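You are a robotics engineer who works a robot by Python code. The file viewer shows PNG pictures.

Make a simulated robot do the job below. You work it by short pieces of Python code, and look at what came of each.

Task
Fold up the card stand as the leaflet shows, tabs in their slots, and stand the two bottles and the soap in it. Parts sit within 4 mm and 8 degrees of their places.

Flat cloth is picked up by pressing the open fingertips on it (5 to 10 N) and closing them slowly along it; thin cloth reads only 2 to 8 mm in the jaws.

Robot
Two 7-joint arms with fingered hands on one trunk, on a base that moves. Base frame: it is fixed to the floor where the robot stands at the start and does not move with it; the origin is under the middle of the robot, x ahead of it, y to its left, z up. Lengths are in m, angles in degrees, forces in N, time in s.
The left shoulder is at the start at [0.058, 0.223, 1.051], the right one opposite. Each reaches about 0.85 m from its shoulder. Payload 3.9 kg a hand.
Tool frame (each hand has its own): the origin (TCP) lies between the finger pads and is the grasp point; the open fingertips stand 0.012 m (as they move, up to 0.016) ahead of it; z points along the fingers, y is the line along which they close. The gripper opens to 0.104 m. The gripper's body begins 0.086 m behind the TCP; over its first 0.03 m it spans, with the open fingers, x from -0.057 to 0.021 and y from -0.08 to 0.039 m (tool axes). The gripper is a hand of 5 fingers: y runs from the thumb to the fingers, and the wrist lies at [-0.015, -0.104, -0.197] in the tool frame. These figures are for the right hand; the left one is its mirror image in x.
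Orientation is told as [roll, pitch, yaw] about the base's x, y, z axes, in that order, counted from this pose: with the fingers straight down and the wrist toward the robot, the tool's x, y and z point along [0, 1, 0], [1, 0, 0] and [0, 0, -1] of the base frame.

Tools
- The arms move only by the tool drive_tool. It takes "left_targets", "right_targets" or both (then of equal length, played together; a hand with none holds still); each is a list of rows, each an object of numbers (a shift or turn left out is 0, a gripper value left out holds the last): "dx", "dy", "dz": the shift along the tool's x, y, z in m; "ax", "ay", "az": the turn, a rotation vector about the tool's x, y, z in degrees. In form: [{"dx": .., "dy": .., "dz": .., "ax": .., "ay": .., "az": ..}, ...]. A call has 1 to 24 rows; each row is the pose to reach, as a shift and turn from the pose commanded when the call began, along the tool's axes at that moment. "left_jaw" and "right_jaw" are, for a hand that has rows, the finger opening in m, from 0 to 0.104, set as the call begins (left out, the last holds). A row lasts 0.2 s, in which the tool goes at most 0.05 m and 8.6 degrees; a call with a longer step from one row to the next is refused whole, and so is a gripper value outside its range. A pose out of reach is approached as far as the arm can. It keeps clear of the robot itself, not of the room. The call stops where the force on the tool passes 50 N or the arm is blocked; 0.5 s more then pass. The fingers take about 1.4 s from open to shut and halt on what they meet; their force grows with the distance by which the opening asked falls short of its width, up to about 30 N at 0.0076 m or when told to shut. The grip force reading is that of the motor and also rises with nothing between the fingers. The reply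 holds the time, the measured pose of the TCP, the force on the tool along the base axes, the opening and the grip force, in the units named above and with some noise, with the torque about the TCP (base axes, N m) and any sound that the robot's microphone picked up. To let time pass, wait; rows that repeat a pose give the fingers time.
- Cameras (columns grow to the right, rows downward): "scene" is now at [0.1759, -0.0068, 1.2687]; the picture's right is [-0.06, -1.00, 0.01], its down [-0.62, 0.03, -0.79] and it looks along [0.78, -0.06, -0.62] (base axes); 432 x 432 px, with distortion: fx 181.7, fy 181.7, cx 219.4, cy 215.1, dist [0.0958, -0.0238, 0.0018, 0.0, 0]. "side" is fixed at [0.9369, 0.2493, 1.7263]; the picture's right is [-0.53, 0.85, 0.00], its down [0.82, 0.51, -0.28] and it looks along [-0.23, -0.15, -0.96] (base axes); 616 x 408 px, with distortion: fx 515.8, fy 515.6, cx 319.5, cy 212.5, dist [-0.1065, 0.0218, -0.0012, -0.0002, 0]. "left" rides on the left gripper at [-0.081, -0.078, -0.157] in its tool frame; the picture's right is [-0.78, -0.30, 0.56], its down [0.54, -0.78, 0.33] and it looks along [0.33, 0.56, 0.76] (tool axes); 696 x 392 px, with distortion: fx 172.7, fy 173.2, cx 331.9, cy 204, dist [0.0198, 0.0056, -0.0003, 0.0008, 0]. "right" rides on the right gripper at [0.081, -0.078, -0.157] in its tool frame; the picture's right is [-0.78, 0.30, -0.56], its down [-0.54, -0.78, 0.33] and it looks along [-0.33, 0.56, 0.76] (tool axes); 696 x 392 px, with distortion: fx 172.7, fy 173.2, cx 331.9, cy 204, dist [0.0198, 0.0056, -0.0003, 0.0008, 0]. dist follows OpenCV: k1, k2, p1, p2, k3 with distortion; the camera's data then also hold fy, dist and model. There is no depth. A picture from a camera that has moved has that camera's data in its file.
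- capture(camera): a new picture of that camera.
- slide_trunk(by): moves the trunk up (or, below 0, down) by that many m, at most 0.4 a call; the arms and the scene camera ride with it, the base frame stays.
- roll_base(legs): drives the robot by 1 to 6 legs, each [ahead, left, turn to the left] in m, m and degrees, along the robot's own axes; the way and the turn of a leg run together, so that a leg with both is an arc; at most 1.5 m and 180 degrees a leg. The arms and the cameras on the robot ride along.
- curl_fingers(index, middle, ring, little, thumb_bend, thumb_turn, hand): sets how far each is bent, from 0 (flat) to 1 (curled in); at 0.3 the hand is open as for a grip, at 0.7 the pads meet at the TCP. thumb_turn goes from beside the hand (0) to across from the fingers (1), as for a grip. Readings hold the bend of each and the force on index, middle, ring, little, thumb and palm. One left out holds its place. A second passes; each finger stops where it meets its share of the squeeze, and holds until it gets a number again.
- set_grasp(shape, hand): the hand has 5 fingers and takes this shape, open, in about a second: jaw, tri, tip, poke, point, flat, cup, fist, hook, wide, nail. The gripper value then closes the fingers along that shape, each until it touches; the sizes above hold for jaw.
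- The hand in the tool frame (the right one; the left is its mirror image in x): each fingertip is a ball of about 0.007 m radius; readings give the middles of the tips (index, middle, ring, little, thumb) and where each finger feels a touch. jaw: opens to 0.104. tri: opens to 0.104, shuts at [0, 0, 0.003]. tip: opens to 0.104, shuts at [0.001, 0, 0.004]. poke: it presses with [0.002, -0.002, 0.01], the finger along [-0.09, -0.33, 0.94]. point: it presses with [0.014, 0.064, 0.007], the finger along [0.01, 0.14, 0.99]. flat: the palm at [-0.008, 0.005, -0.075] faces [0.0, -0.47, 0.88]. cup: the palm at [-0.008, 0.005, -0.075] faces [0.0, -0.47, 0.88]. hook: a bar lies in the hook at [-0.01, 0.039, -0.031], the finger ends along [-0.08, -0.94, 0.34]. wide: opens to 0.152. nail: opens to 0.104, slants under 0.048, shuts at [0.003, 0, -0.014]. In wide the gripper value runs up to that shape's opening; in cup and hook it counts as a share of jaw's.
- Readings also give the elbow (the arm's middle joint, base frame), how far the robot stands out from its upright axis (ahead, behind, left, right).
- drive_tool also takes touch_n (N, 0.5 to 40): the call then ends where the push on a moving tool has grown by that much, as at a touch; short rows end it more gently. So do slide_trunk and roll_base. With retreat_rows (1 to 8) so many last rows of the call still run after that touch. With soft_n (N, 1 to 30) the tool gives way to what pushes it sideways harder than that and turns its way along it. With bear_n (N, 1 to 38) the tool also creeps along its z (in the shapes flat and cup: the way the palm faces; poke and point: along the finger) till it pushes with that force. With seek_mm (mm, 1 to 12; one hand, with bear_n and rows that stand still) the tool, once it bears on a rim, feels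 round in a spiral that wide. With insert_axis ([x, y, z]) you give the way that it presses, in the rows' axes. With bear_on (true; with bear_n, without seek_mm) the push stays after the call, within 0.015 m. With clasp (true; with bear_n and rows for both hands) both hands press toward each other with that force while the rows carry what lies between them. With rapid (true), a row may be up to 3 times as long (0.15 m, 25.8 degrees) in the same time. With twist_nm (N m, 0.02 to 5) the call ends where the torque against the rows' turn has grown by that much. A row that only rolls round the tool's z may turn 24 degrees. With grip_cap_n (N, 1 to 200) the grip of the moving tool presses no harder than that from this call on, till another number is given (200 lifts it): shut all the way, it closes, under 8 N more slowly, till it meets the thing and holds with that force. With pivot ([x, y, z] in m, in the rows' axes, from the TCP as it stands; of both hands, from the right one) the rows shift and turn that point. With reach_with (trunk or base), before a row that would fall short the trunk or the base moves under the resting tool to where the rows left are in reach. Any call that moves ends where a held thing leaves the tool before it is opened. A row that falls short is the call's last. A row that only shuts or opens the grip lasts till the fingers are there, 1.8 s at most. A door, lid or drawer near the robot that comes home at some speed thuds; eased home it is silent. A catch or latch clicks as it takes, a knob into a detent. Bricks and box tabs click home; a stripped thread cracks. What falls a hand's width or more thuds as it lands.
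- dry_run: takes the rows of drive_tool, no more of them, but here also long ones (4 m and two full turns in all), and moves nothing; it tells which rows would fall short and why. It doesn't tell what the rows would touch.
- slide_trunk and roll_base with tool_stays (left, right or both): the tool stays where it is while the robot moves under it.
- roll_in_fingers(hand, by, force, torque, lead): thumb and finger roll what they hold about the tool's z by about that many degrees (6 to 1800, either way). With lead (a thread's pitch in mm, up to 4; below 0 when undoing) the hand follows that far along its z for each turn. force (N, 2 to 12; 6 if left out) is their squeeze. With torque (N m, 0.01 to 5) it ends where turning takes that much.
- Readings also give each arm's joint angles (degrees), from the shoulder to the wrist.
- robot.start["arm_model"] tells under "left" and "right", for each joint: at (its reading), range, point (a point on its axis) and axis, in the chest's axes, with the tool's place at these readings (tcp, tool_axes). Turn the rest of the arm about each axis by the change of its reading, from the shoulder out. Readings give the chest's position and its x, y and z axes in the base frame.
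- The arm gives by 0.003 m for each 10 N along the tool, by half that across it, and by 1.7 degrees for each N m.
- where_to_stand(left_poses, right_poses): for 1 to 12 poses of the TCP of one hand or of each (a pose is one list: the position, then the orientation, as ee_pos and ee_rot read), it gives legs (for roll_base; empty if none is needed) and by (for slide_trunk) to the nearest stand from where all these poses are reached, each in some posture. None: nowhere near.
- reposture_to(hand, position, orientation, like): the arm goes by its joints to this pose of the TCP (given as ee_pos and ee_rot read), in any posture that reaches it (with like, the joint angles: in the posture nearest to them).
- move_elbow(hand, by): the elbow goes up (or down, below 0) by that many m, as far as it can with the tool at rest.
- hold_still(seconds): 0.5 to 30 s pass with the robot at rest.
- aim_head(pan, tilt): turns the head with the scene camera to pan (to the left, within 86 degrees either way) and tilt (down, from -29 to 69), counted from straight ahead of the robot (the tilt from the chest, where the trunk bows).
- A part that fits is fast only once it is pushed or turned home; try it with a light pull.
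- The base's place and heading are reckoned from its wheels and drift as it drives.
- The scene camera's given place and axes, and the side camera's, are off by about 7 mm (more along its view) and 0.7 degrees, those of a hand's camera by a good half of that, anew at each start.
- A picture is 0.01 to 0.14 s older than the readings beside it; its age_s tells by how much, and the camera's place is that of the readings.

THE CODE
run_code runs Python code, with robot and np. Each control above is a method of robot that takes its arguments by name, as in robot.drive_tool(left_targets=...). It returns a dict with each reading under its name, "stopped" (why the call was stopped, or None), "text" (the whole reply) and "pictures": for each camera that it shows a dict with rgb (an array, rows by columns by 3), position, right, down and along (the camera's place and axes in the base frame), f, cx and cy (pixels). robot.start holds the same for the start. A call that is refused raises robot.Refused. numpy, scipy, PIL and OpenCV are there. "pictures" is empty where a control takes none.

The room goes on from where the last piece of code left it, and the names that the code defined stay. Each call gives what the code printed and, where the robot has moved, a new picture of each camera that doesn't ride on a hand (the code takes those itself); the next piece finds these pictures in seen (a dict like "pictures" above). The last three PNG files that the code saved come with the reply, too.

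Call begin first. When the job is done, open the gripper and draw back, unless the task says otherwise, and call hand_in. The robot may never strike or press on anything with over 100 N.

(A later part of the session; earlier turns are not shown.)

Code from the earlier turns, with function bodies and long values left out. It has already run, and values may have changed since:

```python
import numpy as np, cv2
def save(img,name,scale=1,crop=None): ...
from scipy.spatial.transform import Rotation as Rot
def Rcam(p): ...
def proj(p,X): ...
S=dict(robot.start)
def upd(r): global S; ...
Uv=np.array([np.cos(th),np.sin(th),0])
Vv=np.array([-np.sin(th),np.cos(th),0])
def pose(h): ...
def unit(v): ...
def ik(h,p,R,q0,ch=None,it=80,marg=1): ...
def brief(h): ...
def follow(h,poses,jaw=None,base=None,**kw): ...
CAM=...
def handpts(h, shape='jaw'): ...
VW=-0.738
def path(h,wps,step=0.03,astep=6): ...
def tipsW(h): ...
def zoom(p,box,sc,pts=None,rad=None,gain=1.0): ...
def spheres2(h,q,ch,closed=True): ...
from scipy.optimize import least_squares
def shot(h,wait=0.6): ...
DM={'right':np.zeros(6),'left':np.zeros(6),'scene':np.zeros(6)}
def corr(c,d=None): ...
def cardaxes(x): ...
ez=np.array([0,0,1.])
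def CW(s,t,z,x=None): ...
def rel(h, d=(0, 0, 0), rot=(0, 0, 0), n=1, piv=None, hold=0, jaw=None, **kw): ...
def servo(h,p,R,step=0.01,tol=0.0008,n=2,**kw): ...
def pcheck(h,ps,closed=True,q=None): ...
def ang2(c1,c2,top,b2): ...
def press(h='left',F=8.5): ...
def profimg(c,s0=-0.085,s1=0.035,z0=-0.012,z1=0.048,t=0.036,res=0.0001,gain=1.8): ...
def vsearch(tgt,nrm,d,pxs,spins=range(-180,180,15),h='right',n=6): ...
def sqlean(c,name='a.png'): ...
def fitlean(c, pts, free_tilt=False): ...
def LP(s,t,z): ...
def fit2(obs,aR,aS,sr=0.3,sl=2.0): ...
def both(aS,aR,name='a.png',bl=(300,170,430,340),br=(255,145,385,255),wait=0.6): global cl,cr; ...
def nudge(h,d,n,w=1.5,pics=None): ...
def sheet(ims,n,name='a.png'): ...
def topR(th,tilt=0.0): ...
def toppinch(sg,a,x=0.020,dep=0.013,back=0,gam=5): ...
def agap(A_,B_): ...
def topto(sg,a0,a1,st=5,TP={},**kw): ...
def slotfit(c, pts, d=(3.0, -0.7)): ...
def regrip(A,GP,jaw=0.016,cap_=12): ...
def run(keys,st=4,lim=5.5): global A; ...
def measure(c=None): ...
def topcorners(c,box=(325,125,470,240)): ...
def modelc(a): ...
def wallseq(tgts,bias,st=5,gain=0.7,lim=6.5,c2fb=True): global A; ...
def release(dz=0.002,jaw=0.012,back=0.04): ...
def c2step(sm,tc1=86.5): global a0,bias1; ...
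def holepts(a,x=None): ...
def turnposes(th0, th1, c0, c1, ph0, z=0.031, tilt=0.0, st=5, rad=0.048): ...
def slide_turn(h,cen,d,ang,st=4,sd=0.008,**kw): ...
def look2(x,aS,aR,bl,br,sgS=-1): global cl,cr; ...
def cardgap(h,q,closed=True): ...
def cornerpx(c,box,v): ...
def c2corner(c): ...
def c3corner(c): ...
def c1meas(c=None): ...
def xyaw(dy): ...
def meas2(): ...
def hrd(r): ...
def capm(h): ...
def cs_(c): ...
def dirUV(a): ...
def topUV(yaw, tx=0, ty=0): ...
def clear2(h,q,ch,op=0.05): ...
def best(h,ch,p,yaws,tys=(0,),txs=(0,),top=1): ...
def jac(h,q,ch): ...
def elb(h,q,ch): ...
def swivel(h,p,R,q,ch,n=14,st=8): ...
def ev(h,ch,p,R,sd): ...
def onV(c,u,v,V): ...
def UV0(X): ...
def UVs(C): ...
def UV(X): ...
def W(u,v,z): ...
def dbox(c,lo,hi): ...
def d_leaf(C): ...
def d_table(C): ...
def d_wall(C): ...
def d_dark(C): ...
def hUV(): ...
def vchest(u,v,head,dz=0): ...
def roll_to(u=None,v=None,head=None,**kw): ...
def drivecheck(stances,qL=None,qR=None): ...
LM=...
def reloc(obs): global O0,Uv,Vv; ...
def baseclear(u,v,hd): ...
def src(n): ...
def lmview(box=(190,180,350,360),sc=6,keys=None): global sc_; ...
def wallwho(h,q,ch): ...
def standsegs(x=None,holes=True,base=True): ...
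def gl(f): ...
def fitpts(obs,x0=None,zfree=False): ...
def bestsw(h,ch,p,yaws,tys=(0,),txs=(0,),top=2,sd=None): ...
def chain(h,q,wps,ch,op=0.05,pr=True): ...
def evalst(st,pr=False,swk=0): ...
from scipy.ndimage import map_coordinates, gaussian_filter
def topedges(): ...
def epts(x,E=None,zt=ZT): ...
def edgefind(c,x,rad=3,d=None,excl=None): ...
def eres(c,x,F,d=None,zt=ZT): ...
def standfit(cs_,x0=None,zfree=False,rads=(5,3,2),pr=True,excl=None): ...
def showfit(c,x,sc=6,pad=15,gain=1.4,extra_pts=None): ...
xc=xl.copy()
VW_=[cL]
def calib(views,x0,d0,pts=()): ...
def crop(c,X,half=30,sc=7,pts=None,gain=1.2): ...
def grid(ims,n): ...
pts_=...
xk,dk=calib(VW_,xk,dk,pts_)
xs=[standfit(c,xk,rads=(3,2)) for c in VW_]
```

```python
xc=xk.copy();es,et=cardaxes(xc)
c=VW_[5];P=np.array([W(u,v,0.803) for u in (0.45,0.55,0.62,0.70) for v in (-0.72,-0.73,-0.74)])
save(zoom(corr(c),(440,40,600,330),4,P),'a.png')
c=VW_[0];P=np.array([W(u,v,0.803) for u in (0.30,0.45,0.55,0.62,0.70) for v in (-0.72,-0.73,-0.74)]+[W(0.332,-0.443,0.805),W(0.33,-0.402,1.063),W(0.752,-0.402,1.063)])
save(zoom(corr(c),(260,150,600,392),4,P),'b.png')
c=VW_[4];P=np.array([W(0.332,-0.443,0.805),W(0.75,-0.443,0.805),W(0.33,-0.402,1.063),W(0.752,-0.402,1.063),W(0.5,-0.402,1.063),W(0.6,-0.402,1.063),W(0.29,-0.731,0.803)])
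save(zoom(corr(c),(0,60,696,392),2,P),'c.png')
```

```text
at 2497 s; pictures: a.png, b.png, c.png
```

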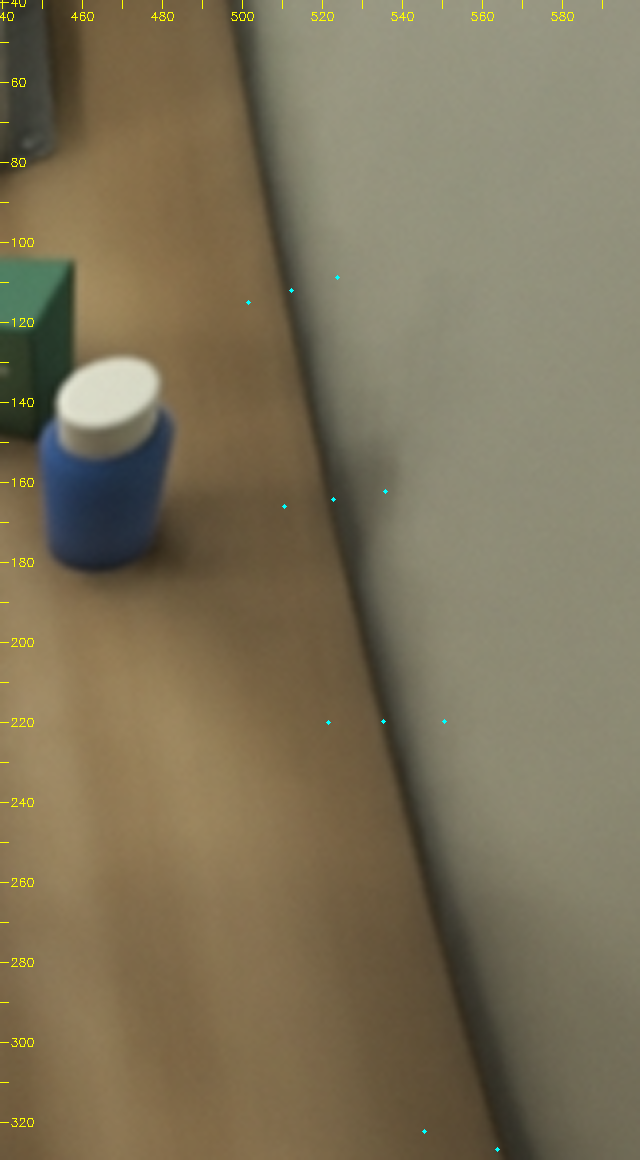

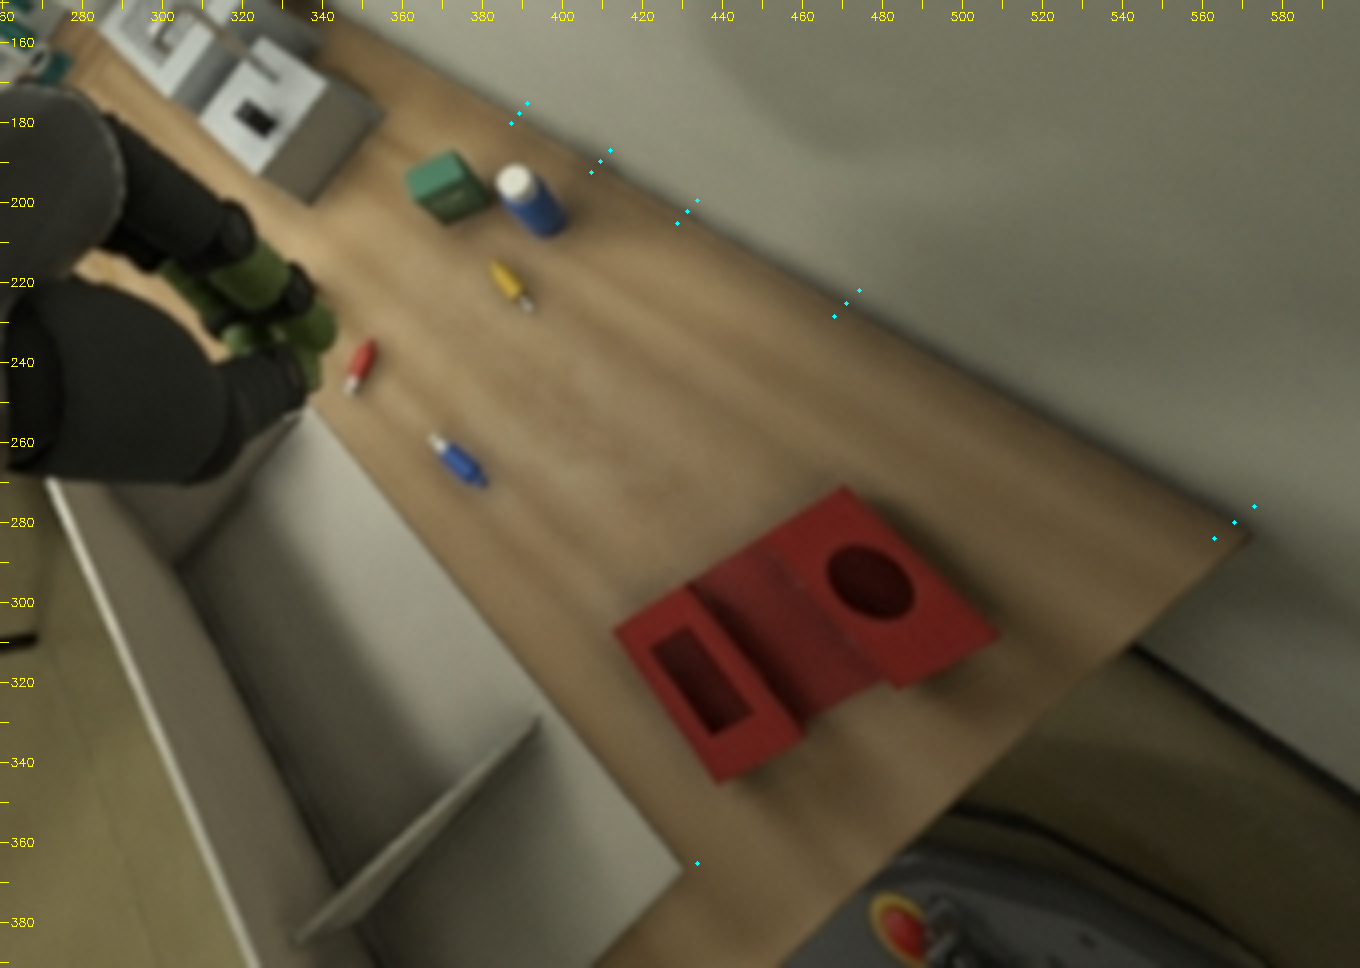

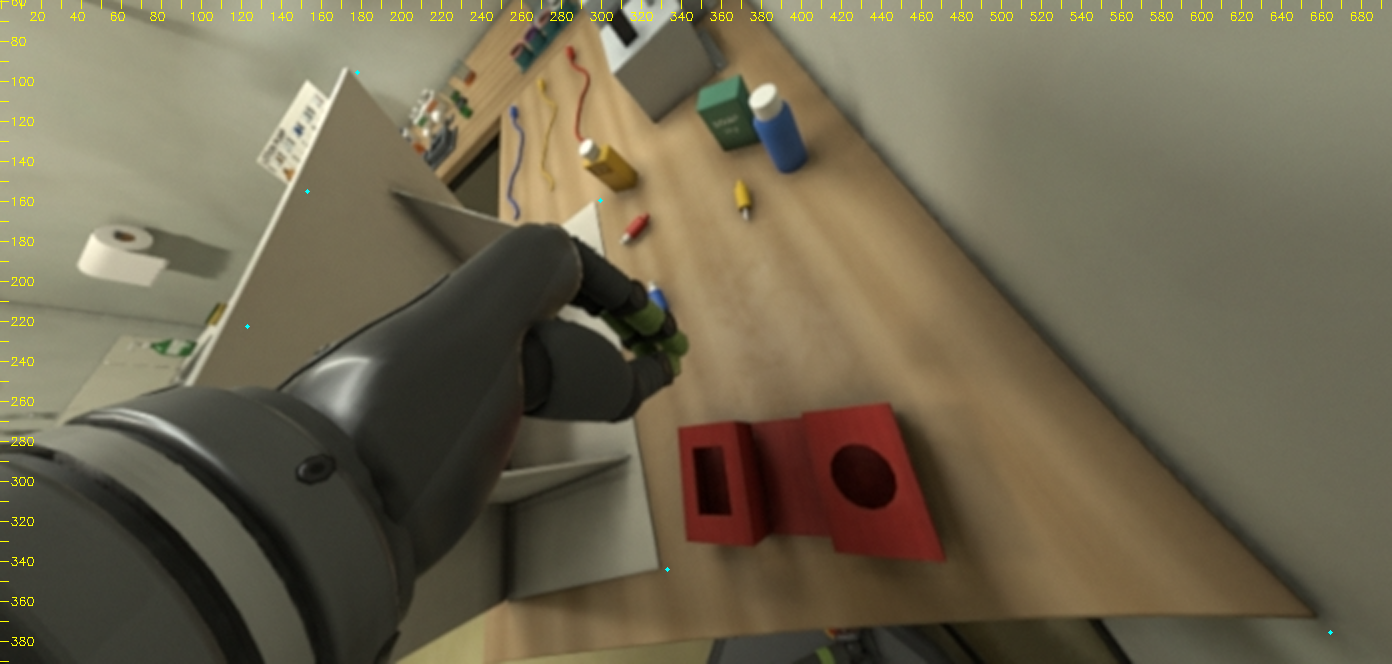

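```python
print(VW);VW=-0.733
pB=W(0.6221,-0.6754,0.866)
qn=np.array(S['left_joint angles'])
for yw in (-25,-35,-45):
  for ty in (0,-8,-15):
    R=topUV(yw,0,ty);q,e=ik('left',pB,R,np.array([75,85,-115,84,41,-32,100.]),None,marg=3)
    C,r=spheres2('left',q,None,True);i=np.argmin(d_wall(C)-r)
    print(yw,ty,q.round(),clear2('left',q,None,0.048).round(3),i,((C[i]-pB)@R).round(3),r[i])
print(handpts('left'))
```

```text
-0.738
-25 0 [  78.   79. -114.   80.   47.  -47.   94.] [ 0.074  0.053 -0.011  0.308] 14 [-0.088 -0.085 -0.165] 0.025
-25 -8 [  77.   83. -114.   81.   45.  -38.  100.] [0.064 0.052 0.01  0.311] 14 [-0.088 -0.085 -0.165] 0.025
-25 -15 [  75.   85. -114.   82.   41.  -30.  107.] [0.05  0.051 0.025 0.312] 7 [-0.008  0.035 -0.03 ] 0.014
-35 0 [  78.   82. -115.   80.   48.  -39.   85.] [0.069 0.053 0.009 0.31 ] 14 [-0.088 -0.085 -0.165] 0.025
-35 -8 [  77.   84. -115.   80.   48.  -30.   88.] [0.059 0.052 0.015 0.312] 7 [-0.008  0.035 -0.03 ] 0.014
-35 -15 [  75.   86. -115.   79.   49.  -21.   91.] [0.045 0.051 0.018 0.313] 7 [-0.008  0.035 -0.03 ] 0.014
-45 0 [  79.   83. -116.   79.   51.  -31.   73.] [0.066 0.053 0.006 0.311] 9 [-0.005  0.03  -0.085] 0.02
-45 -8 [  78.   85. -117.   77.   59.  -21.   69.] [0.054 0.052 0.009 0.312] 7 [-0.008  0.035 -0.03 ] 0.014
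-45 -15 [  78.   86. -119.   75.   72.  -13.   60.] [0.042 0.051 0.012 0.313] 7 [-0.008  0.035 -0.03 ] 0.014
[[-0.006  0.059  0.003  0.009]
 [ 0.011  0.059  0.004  0.009]
 [ 0.028  0.06   0.     0.009]
 [ 0.043  0.057 -0.019  0.009]
 [-0.    -0.06   0.002  0.009]
 [-0.    -0.045 -0.04   0.015]
 [-0.    -0.03  -0.08   0.022]
 [-0.008  0.06  -0.04   0.014]
 [ 0.043  0.055 -0.05   0.014]
 [-0.005  0.03  -0.085  0.02 ]
 [ 0.04   0.03  -0.085  0.02 ]
 [ 0.015 -0.02  -0.11   0.04 ]
 [ 0.015 -0.06  -0.145  0.045]
 [ 0.015 -0.104 -0.197  0.05 ]
 [-0.088 -0.085 -0.165  0.025]
 [-0.05  -0.085 -0.17   0.02 ]]
at 2497 s; pictures: none, as the robot has not moved
```

```python
RB=topUV(-28,0,-10)
tR=CW(-.048,0,0);tS=CW(.048,0,0);tM=CW(0,0,0)
brief('left')
for k,qq in swivel('left',*pose('left'),qn,None,n=3,st=10):print(k,qq.round(),clear2('left',qq,None).round(3),UV(elb('left',qq,None)).round(3))
_=chain('left',qn,[(W(0.52,-0.60,0.95),topUV(-25,0,-4)),(pB+0.07*ez,RB),(pB,RB),(pB+0.06*ez,RB),(tR+0.115*ez,RB),(tR+0.062*ez,RB)],None)
```

```text
left t 2497.0 UV [ 0.4609 -0.5709  0.8974] rot [0.2, -0.2, 34.7] F [0.0, 0.9, -1.0] w 0.0001 ff 7.7 [0.1, 0.0, 0.0, 0.0, 0.0, 0.0] q [61.1, 91.3, -98.0, 124.8, 31.2, -76.7, 122.0] elb [ 0.5079 -0.3086  1.2516] stop None
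-3 [  82.   91. -119.  124.   31.  -77.  121.] [0.049 0.084 0.083 0.286] [ 0.511 -0.305  1.249]
-2 [  75.   91. -112.  124.   31.  -77.  122.] [0.049 0.084 0.083 0.286] [ 0.511 -0.306  1.25 ]
-1 [  68.   91. -105.  124.   31.  -77.  122.] [0.049 0.084 0.083 0.286] [ 0.511 -0.306  1.251]
0 [ 61.  91. -98. 125.  31. -77. 122.] [0.049 0.085 0.084 0.285] [ 0.511 -0.306  1.252]
1 [ 54.  91. -91. 124.  31. -77. 122.] [0.049 0.084 0.083 0.286] [ 0.511 -0.307  1.252]
2 [ 47.  91. -84. 124.  31. -76. 122.] [0.049 0.084 0.083 0.286] [ 0.511 -0.308  1.253]
3 [ 40.  91. -77. 124.  31. -76. 122.] [0.05  0.084 0.083 0.286] [ 0.511 -0.308  1.253]
[ 0.52 -0.6   0.95] 0.0001 [ 66. 100. -92. 118.  39. -64. 104.] [0.059 0.102 0.075 0.307] elb [ 0.51 -0.26  1.27]
[ 0.622 -0.675  0.936] 0.0001 [ 67.  91. -91.  88.  52. -43.  85.] [0.083 0.117 0.02  0.314] elb [ 0.51 -0.31  1.25]
[ 0.622 -0.675  0.866] 0.0 [ 61.  84. -97.  81.  45. -34.  96.] [0.056 0.052 0.02  0.312] elb [ 0.51 -0.34  1.23]
[ 0.622 -0.675  0.926] 0.0001 [ 66.  90. -93.  87.  51. -42.  86.] [0.067 0.082 0.02  0.313] elb [ 0.51 -0.31  1.25]
[ 0.363 -0.614  0.919] 0.0 [ 62.  84. -97. 133.  25. -81. 130.] [0.058 0.105 0.027 0.225] elb [ 0.51 -0.35  1.23]
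[ 0.363 -0.614  0.866] 0.0 [  57.   79. -101.  127.   18.  -77.  136.] [0.031 0.052 0.081 0.225] elb [ 0.5  -0.37  1.21]
at 2497 s; pictures: none, as the robot has not moved
```

```python
ps=path('left',[(W(0.52,-0.60,0.95),topUV(-25,0,-4)),(pB+0.05*ez,RB)],step=0.02,astep=5)
follow('left',ps,jaw=0.05,touch_n=6)
brief('left');print(clear2('left',S['left_joint angles'],None).round(3))
cb=shot('left',0.8);print(np.round(S['left_fingertips'],4))
def cylpts(P,r,z0,z1,ax=None,n=16):
    ax=ez if ax is None else ax;a_=unit(np.cross(ax,[1,0,0]));b_=np.cross(ax,a_)
    return np.array([P+z*ax+r*(np.cos(t)*a_+np.sin(t)*b_) for z in (z0,z1) for t in np.linspace(0,2*np.pi,n+1)[:-1]])
PBl=W(0.6221,-0.6754,0.803)
save(crop(cb,PBl+0.06*ez,60,8,np.vstack([cylpts(PBl,0.0147,0,0.068),cylpts(PBl,0.0105,0.081,0.081),tipsW('left')[[0,1,4]]])),'a.png')
```

```text
left t 2506.1 UV [ 0.6207 -0.676   0.9173] rot [-9.8, 0.0, 26.5] F [0.0, -0.6, -0.1] w 0.0503 ff 0.0 [0.0, 0.0, 0.0, 0.0, 0.0, 0.0] q [64.7, 89.8, -92.1, 87.3, 50.0, -41.4, 87.4] elb [ 0.5078 -0.3195  1.248 ] stop None
[0.075 0.103 0.022 0.314]
[[-0.0091  0.0322  0.0041]
 [ 0.0079  0.0318  0.0043]
 [ 0.0251 -0.0065 -0.0547]
 [ 0.0358 -0.0091 -0.0618]
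 [ 0.0003 -0.0331  0.003 ]]
at 2507 s; pictures: scene, side, a.png
```

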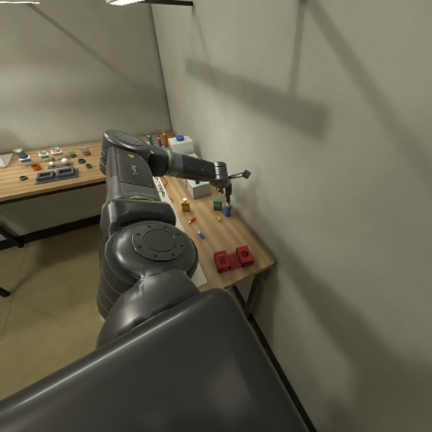

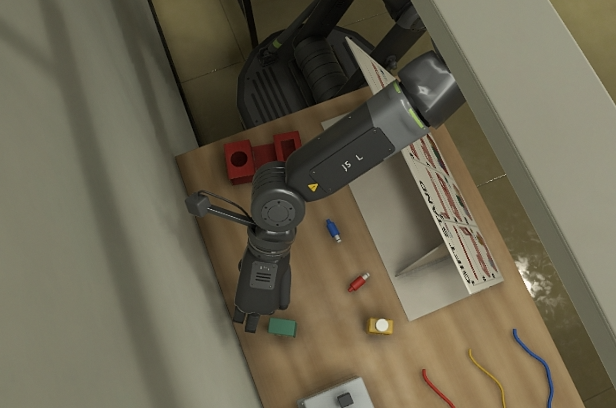

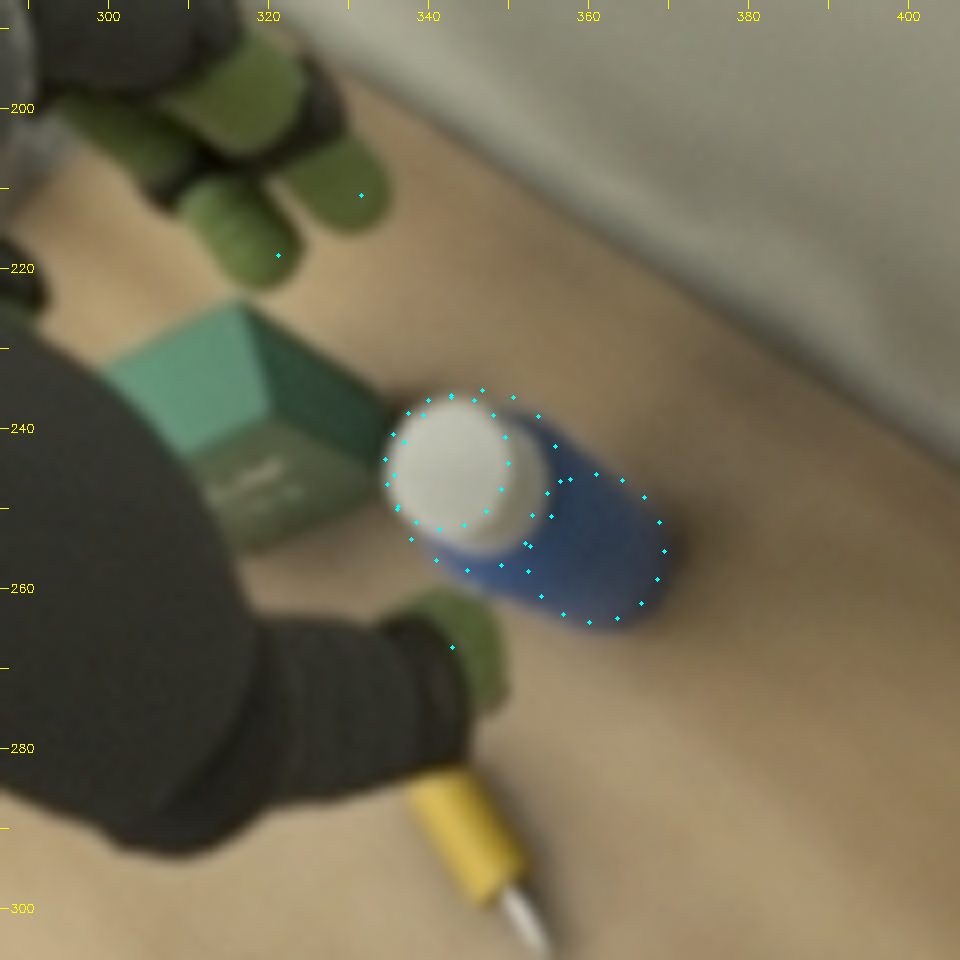

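```python
pg=pB+0.001*RB[:,1]-0.001*RB[:,0]-0.002*ez
follow('left',path('left',[(pg+0.025*ez,RB),(pg,RB)],step=0.008),touch_n=3)
servo('left',pg,RB)
brief('left')
cb2=shot('left',0.6)
save(crop(cb2,PBl+0.05*ez,55,9,np.vstack([cylpts(PBl,0.0147,0,0.068),cylpts(PBl,0.0105,0.081,0.081),tipsW('left')[[0,1,4]]])),'a.png')
```

```text
servo left [0.0032 0.314 ]
left t 2512.6 UV [ 0.6219 -0.6755  0.867 ] rot [-10.1, 0.1, 26.3] F [-0.3, 0.2, -0.2] w 0.0503 ff 0.0 [0.1, 0.0, 0.0, 0.1, 0.0, 0.0] q [58.2, 84.3, -94.6, 80.4, 44.4, -33.6, 95.8] elb [ 0.5089 -0.3424  1.2344] stop None
at 2513 s; pictures: scene, side, a.png
```

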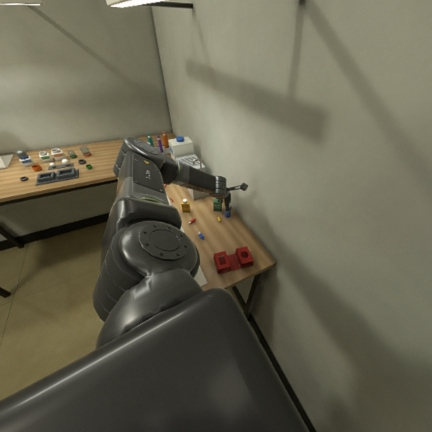

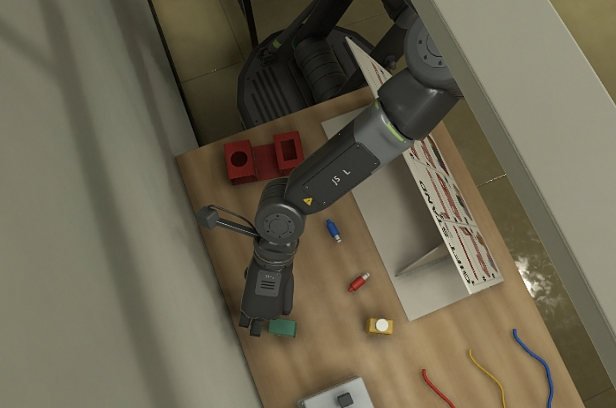

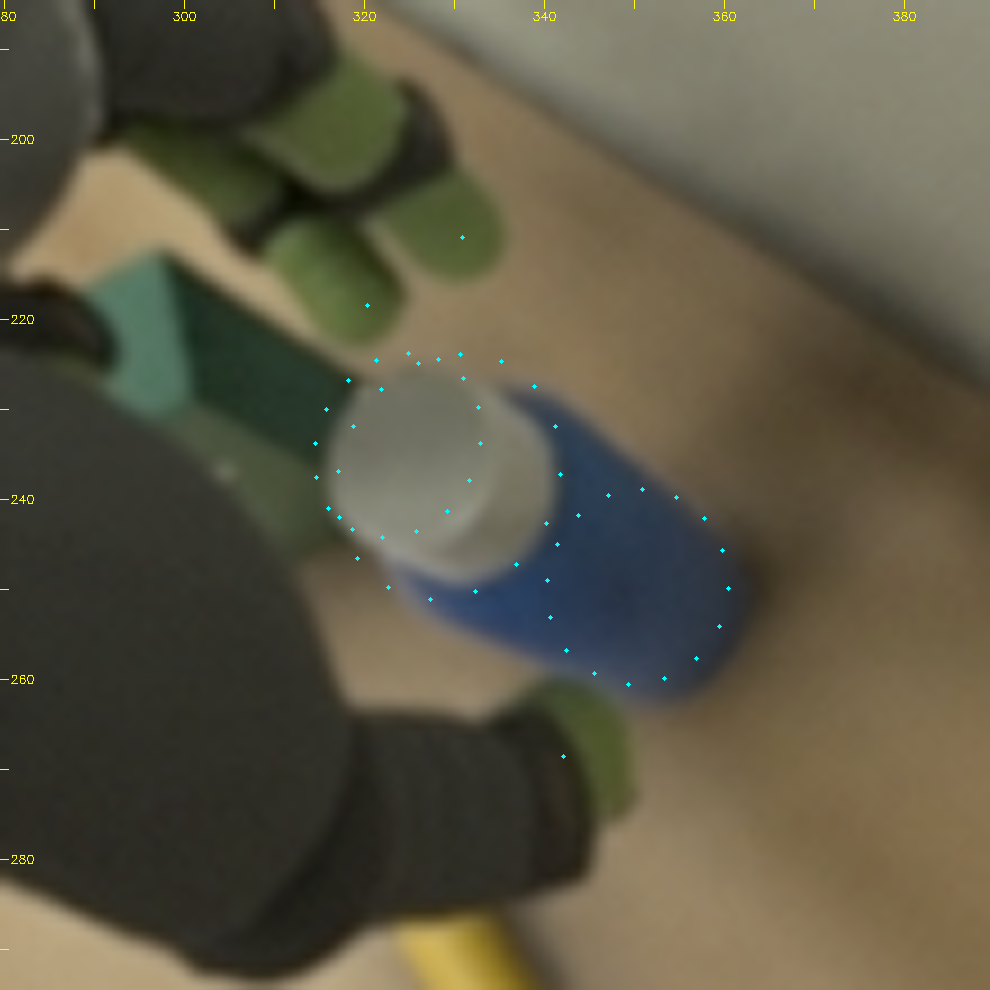

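```python
pg=pg-0.006*ez
follow('left',path('left',[(pg,RB)],step=0.004),touch_n=3)
upd(robot.hold_still(seconds=0.8));brief('left')
cb3=shot('left',0.6);print(UV(pose('left')[0]))
PBl=W(0.6221,-0.6754,0.801)
save(crop(cb3,PBl+0.05*ez,55,9,np.vstack([cylpts(PBl,0.0147,0,0.064),cylpts(PBl,0.0105,0.081,0.081),tipsW('left')[[0,1,4]]])),'a.png')
```

```text
left t 2515.0 UV [ 0.6239 -0.6778  0.8576] rot [-9.8, 0.1, 27.0] F [0.1, 0.6, 0.0] w 0.0503 ff 0.0 [0.0, 0.0, 0.0, 0.0, 0.0, 0.0] q [57.6, 83.0, -94.7, 79.0, 43.9, -33.7, 96.8] elb [ 0.5038 -0.351   1.2315] stop None
[ 0.624  -0.6779  0.8576]
at 2516 s; pictures: scene, side, a.png
```

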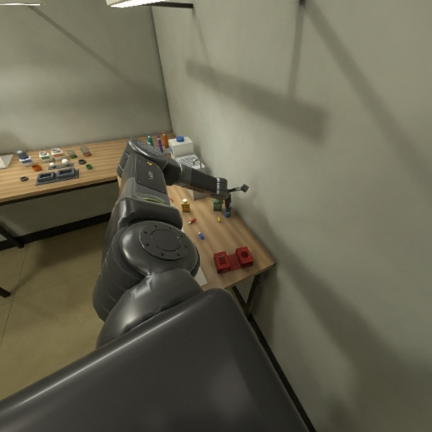

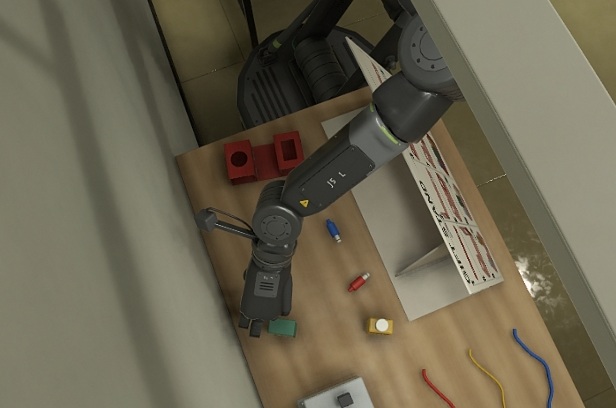

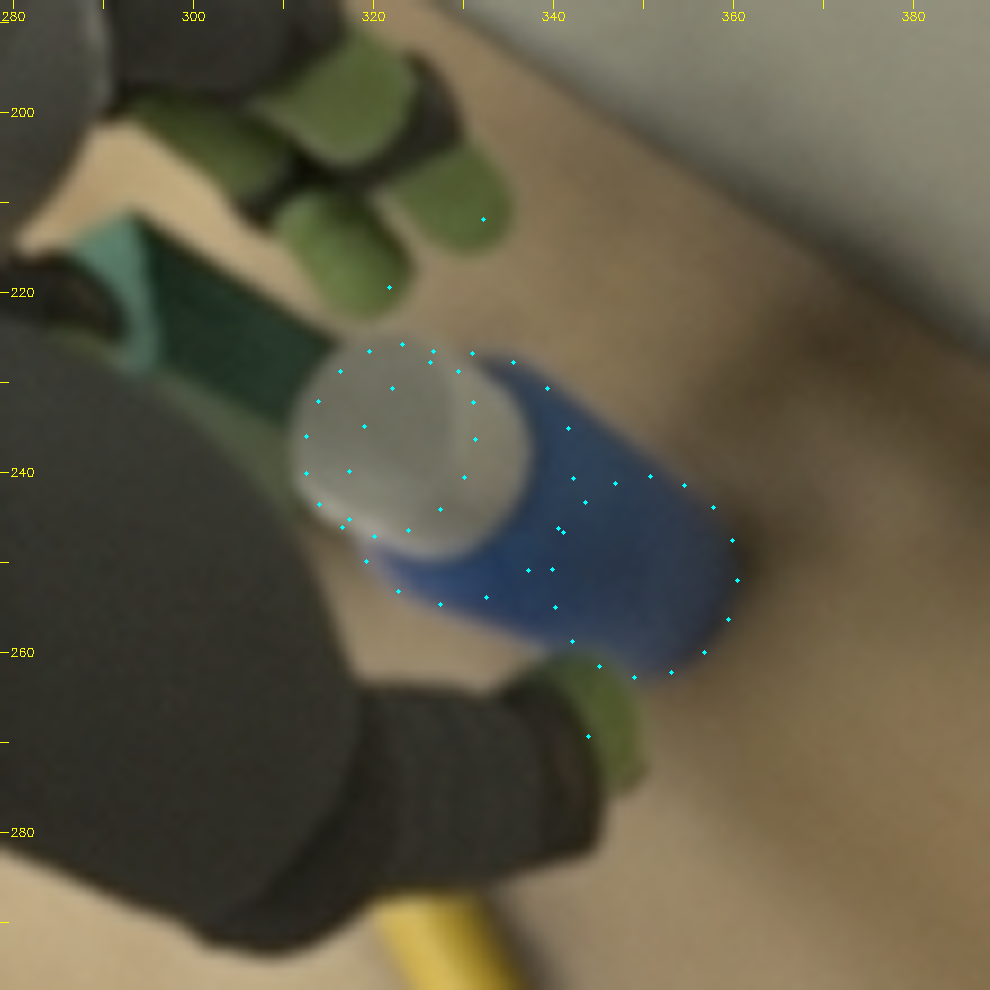

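```python
print(CAM)
r=rel('left',n=1,hold=5,jaw=0.0,grip_cap_n=6);print(hrd(r))
upd(robot.hold_still(seconds=0.6));brief('left');print(np.round(S['left_fingertips'],4))
cb4=shot('left',0.5)
save(np.hstack([crop(cb3,PBl+0.05*ez,40,8),crop(cb4,PBl+0.05*ez,40,8)]),'a.png')
```

```text
{'left': (array([-0.0821, -0.0764, -0.1573]), array([[-0.7756,  0.5361,  0.3333],
       [-0.2966, -0.7755,  0.5574],
       [ 0.5572,  0.3335,  0.7604]])), 'right': (array([ 0.0832, -0.0779, -0.1573]), array([[-0.7751, -0.5369, -0.333 ],
       [ 0.2978, -0.7754,  0.5569],
       [-0.5571,  0.3326,  0.7609]]))}
[]
left t 2518.7 UV [ 0.6239 -0.6778  0.8577] rot [-9.8, 0.0, 27.0] F [-0.6, 1.0, 0.1] w 0.0194 ff 6.1 [4.6, 1.7, 0.0, 0.0, 6.4, 0.0] q [57.6, 83.0, -94.7, 79.0, 43.9, -33.7, 96.8] elb [ 0.5038 -0.351   1.2315] stop None
[[-0.0089  0.0138  0.0054]
 [ 0.0087  0.0157  0.0043]
 [ 0.025  -0.0045 -0.0653]
 [ 0.0372 -0.0048 -0.07  ]
 [-0.0003 -0.0232  0.0032]]
at 2519 s; pictures: scene, side, a.png
```

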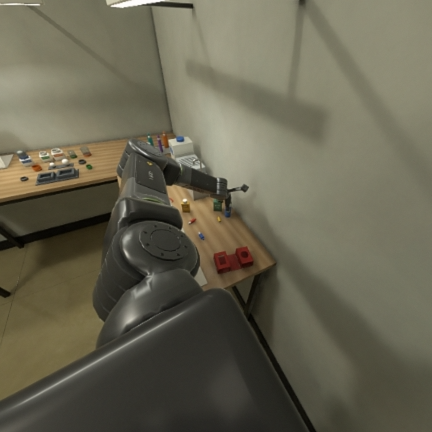

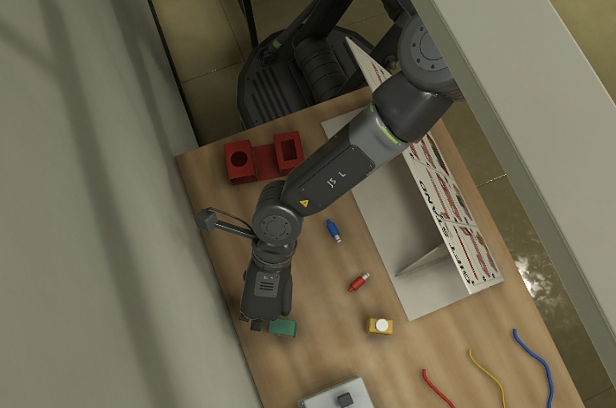

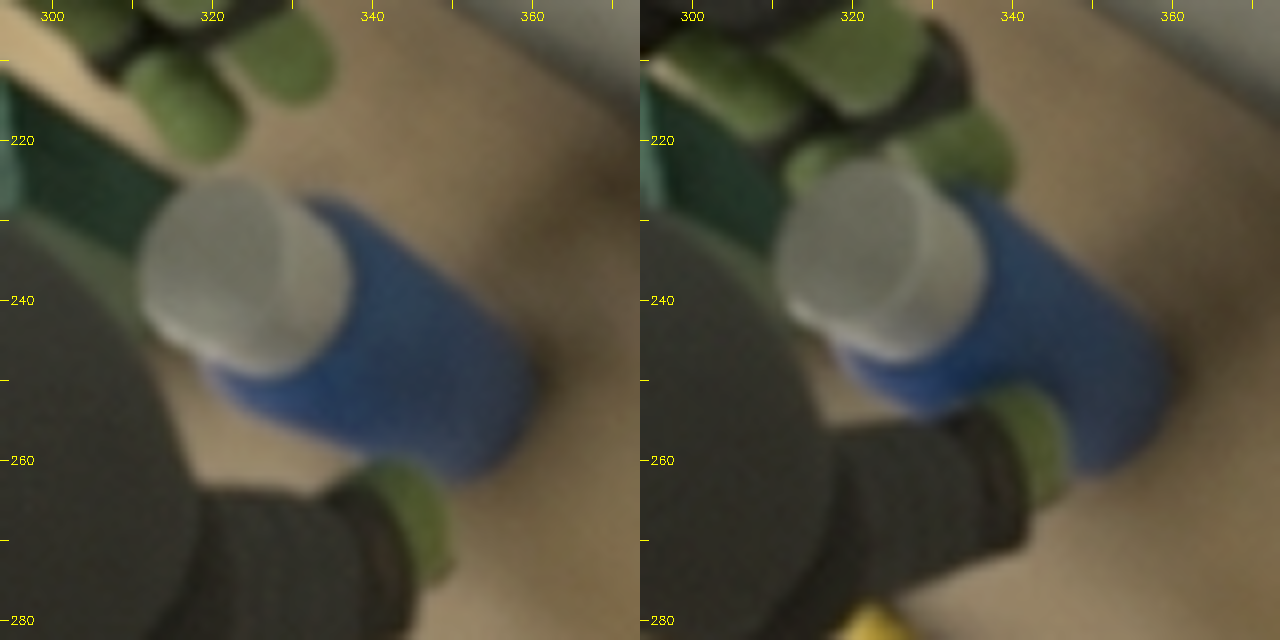

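```python
pA,RA=pose('left')
r=rel('left',(0,0,0.03),n=6);print(hrd(r))
ps=path('left',[(pA+0.06*ez+0.01*Vv,RB),(W(0.50,-0.63,0.92),RB)],step=0.015)
Q=pcheck('left',ps)
follow('left',ps);upd(robot.hold_still(seconds=1.0));brief('left');print(np.round(S['left_fingertips'],4),S['left_mean force'])
cb5=shot('left',0.5)
save(zoom(cb5,(290,200,380,280),11,None,None,1.3),'a.png')
```

```text
[]
left 12 err 0.0 marg 28.7 clear [0.066 0.082 0.016 0.672 0.313] card 0.11 arm 0.316 q [ 61.  95. -93. 115.  32. -56. 113.]
left t 2524.6 UV [ 0.5008 -0.6319  0.9188] rot [-10.0, -0.1, 26.5] F [-0.8, -0.1, -0.8] w 0.0187 ff 6.3 [5.2, 1.3, 0.0, 0.0, 6.5, 0.1] q [58.6, 95.4, -90.3, 115.6, 32.8, -55.8, 112.0] elb [ 0.5094 -0.2913  1.2616] stop None
[[-0.0102  0.0129  0.0046]
 [ 0.0094  0.0171  0.0042]
 [ 0.0258 -0.005  -0.0652]
 [ 0.0372 -0.0048 -0.07  ]
 [-0.0011 -0.0243  0.0028]] [-0.03, -0.02, -0.08]
at 2525 s; pictures: scene, side, a.png
```

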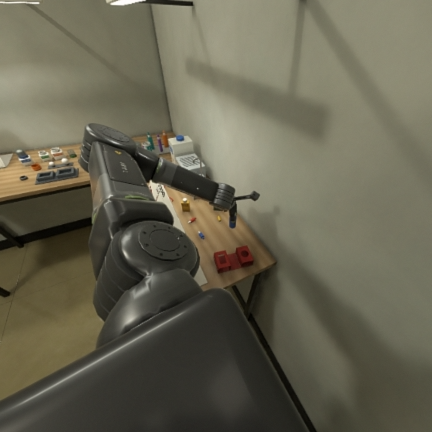

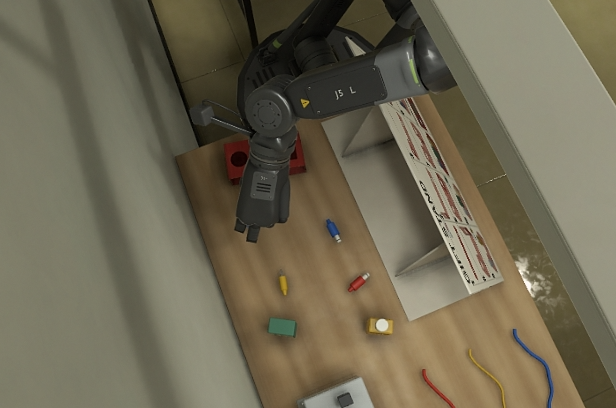

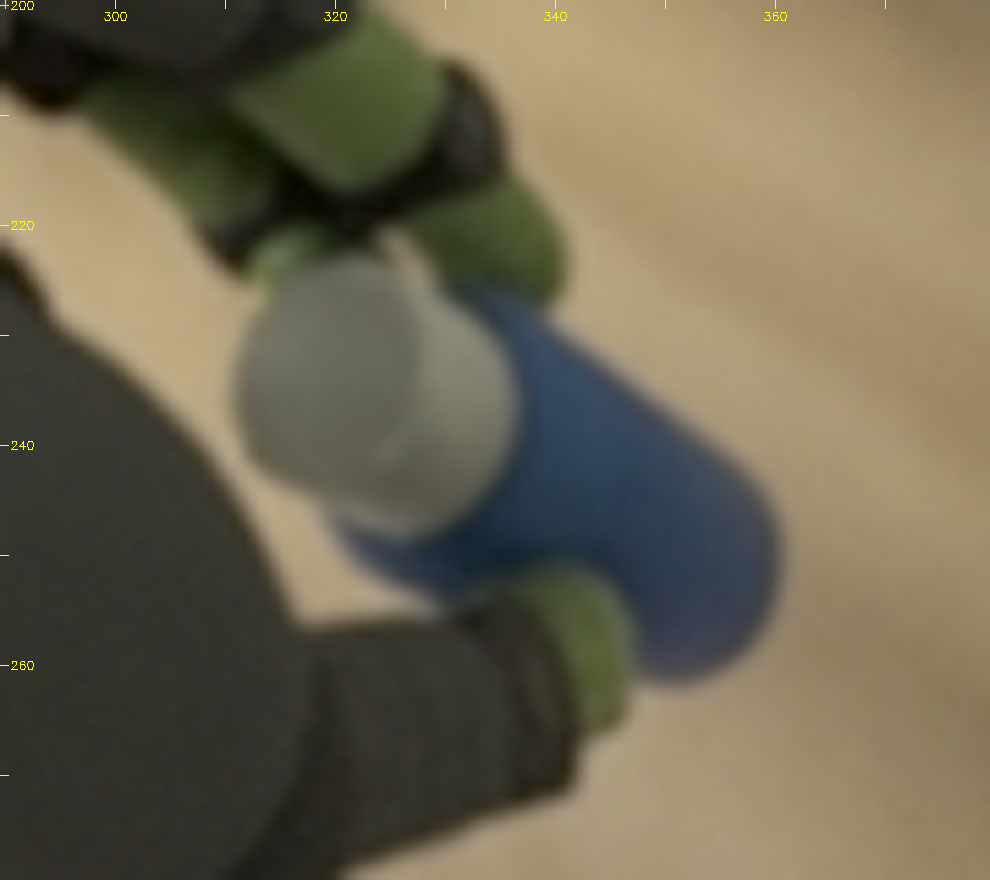

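```python
def chan(c,w):
    return gaussian_filter(c['rgb'].astype(float)@np.array(w,float),0.5)
def hull2(uv):
    from scipy.spatial import ConvexHull
    return uv[ConvexHull(uv).vertices]
def sdist(poly,pts):
    # signed distance of pts to convex polygon (ccw), + outside
    a=poly;b=np.roll(poly,-1,0);d=b-a;n=np.c_[d[:,1],-d[:,0]];n/=np.linalg.norm(n,axis=1)[:,None]
    return ((pts[:,None,:]-a[None])*n[None]).sum(2).max(1)
def outline(c,poly,ch,rad=2.5,step=1.2,gmin=10,ok=None):
    a=poly;b=np.roll(poly,-1,0);L=np.linalg.norm(b-a,axis=1);cum=np.r_[0,np.cumsum(L)];out=[];off=np.arange(-rad-3,rad+3.01,0.25)
    for s_ in np.arange(0,cum[-1],step):
        i=np.searchsorted(cum,s_,side='right')-1;t=(b[i]-a[i])/L[i];p=a[i]+t*(s_-cum[i]);n=np.array([t[1],-t[0]])
        pr=map_coordinates(ch,[p[1]+off*n[1],p[0]+off*n[0]],order=1);g=-(pr[8:]-pr[:-8]);o2=off[4:-4];k=np.argmax(np.where(np.abs(o2)<=rad,g,-1e9))
        if g[k]<gmin or abs(o2[k])>rad-0.3:continue
        w=np.clip(g[k-6:k+7]-0.6*g[k],0,None);o=(w*o2[k-6:k+7]).sum()/w.sum();q_=p+o*n
        if ok is not None:
            ins=c['rgb'][int(round(q_[1]-2.5*n[1])),int(round(q_[0]-2.5*n[0]))].astype(float);ou=c['rgb'][int(round(q_[1]+2.5*n[1])),int(round(q_[0]+2.5*n[0]))].astype(float)
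            if not ok(ins,ou):continue
        out.append(q_)
    return np.array(out).reshape(-1,2)
iswood=lambda o:o[0]>o[1]+8 and o[1]>o[2]+8 and o[0]<o[1]*1.6
okblue=lambda i,o:i[2]>i[0]+10 and (o[0]>o[1]+6)
okcap=lambda i,o:abs(i[0]-i[2])<35 and i.min()>60 and iswood(o)
def bluemodel(y):  # x,y,z,tiltx,tilty,r,hb,rc,h
    P=np.array(y[:3]);ax=unit(np.array([y[3],y[4],1.]))
    return cylpts(P,y[5],0,y[6],ax,40),cylpts(P,y[7],y[8]-0.011,y[8],ax,40)
def bluefit(cams,y0,free,rads=(3,2,2)):
    y=np.array(y0,float)
    for rad in rads:
        D=[]
        for c,cc in cams:
            B_,C_=bluemodel(y)
            D.append((outline(c,hull2(proj(cc,B_)),chan(c,[-1,0,1]),rad,ok=okblue),outline(c,hull2(proj(cc,C_)),chan(c,[-1,0,1]),rad,gmin=6,ok=okcap)))
        def res(z):
            yy=y.copy();yy[free]=z;B_,C_=bluemodel(yy)
            return np.concatenate([np.r_[sdist(hull2(proj(cc,B_)),d[0]),sdist(hull2(proj(cc,C_)),d[1])] for (c,cc),d in zip(cams,D)])
        o=least_squares(res,y[free],x_scale=np.array([.001,.001,.001,.02,.02,.001,.001,.001,.001])[free],loss='cauchy',f_scale=0.4,diff_step=None,jac='3-point');y[free]=o.x
    print('UV',UV(y[:3]).round(4),'tilt',np.degrees(y[3:5]).round(1),'r,hb,rc,h',y[5:].round(4),'n',len(o.fun),'med',np.median(np.abs(o.fun)).round(2));return y,D
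def showpoly(c,polys,pts,box,sc=10,gain=1.3):
    im=zoom(c,box,sc,None,None,gain);f=lambda p:((p-np.array(box[:2])+.5)*sc).astype(np.int32)
    for p in polys:cv2.polylines(im,[f(p)],True,(0,255,255),1)
    for p in pts:cv2.circle(im,tuple(int(v) for v in f(p)),2,(255,0,255),-1)
    return im
y0=np.r_[PBl,0,0,0.0147,0.062,0.0105,0.081]
for c in (VW_[4],VW_[5],cb,cb2,cb3):
    yb,D=bluefit([(c,corr(c))],y0,[0,1,5,6,7,8])
yb4,D=bluefit([(cb5,corr(cb4))],yb,[0,1,3,4])
yb5,D=bluefit([(cb5,corr(cb4))],yb4,[0,1,3,4,5,6,7])
save(showpoly(cb5,[hull2(proj(corr(cb4),m)) for m in bluemodel(yb5)],np.vstack(D[0]),(290,200,380,280)),'a.png')
```

```text
UV [ 0.6235 -0.6745  0.801 ] tilt [0. 0.] r,hb,rc,h [0.0149 0.2295 0.0116 0.0824] n 70 med 0.09
UV [ 0.6205 -0.6748  0.801 ] tilt [0. 0.] r,hb,rc,h [0.015  0.0624 0.0111 0.0826] n 100 med 0.05
UV [ 0.6206 -0.6748  0.801 ] tilt [0. 0.] r,hb,rc,h [0.0149 0.065  0.0154 0.066 ] n 60 med 0.18
UV [ 0.6191 -0.6752  0.801 ] tilt [0. 0.] r,hb,rc,h [0.0148 0.0632 0.0115 0.0816] n 75 med 0.16
UV [ 0.6225 -0.6754  0.801 ] tilt [0. 0.] r,hb,rc,h [0.015  0.0625 0.0117 0.0787] n 72 med 0.13
UV [ 0.6229 -0.6762  0.801 ] tilt [1.6 2.1] r,hb,rc,h [0.015  0.0625 0.0117 0.0787] n 61 med 0.08
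UV [ 0.6225 -0.6765  0.801 ] tilt [1.3 0.6] r,hb,rc,h [0.0145 0.2735 0.0141 0.0787] n 61 med 0.07
at 2525 s; pictures: a.png
```

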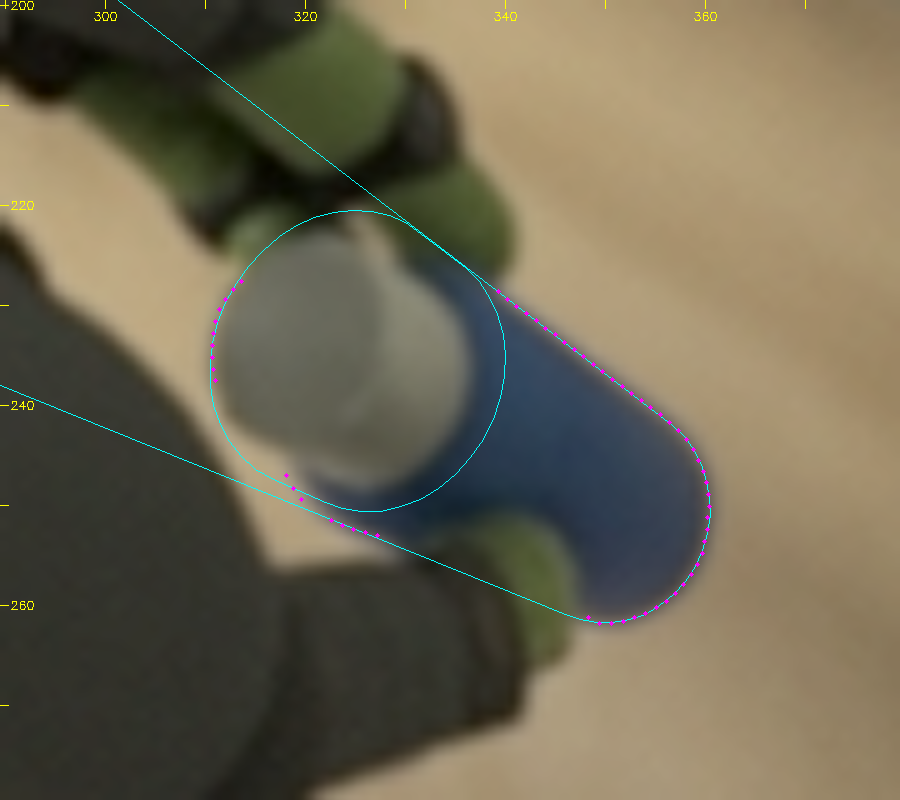

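```python
def camfromtool(h,p,R,like):
    o=dict(like);o['position']=p+R@CAM[h][0];M=R@CAM[h][1];o['right'],o['down'],o['along']=M.T;return o
def toolfromcam(c):
    h=c['hand'];M=Rcam(c);u,_,vt=np.linalg.svd(M);R=u@vt@CAM[h][1].T;u,_,vt=np.linalg.svd(R);R=u@vt;return np.array(c['position'])-R@CAM[h][0],R
def avgpose(L):return np.mean([p for p,_ in L],0),Rot.from_matrix(np.array([R for _,R in L])).mean().as_matrix()
for c in (cb3,cb4,cb5):
    a=toolfromcam(c);print(UV(a[0]).round(4),UV(c['tool'][0]).round(4),np.degrees(Rot.from_matrix(a[1]@c['tool'][1].T).as_rotvec()).round(2))
TG=avgpose([toolfromcam(cb3),toolfromcam(cb4),cb3['tool'],cb4['tool']])
cg=corr(camfromtool('left',*TG,cb4))
y0=np.r_[W(0.6221,-0.6754,0.8022),0,0,0.015,0.062,0.0113,0.0815]
for c in (cb3,cb4,cb5):yb,D=bluefit([(c,cg)],y0,[0,1,3,4])
save(showpoly(cb5,[hull2(proj(cg,m)) for m in bluemodel(yb)],np.vstack(D[0]),(290,200,380,280)),'a.png')
footT=TG[1].T@(yb[:3]-TG[0]);axT=TG[1].T@unit(np.r_[yb[3:5],1]);print(footT,axT)
```

```text
[ 0.6233 -0.6768  0.8566] [ 0.624  -0.6779  0.8576] [ 0.02  0.12 -0.05]
[ 0.6232 -0.6768  0.8566] [ 0.6239 -0.6779  0.8577] [-0.03  0.19 -0.06]
[ 0.4988 -0.6299  0.9184] [ 0.5008 -0.6316  0.9186] [-0.09  0.06  0.08]
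UV [ 0.6227 -0.6756  0.8022] tilt [ 0.1 -1.2] r,hb,rc,h [0.015  0.062  0.0113 0.0815] n 72 med 0.12
UV [ 0.6239 -0.676   0.8022] tilt [1.5 0.3] r,hb,rc,h [0.015  0.062  0.0113 0.0815] n 51 med 0.09
UV [ 0.6232 -0.6768  0.8022] tilt [0.8 0.6] r,hb,rc,h [0.015  0.062  0.0113 0.0815] n 60 med 0.11
[ 0.0097 -0.0005  0.0541] [-0.1664  0.016  -0.9859]
at 2525 s; pictures: a.png
```

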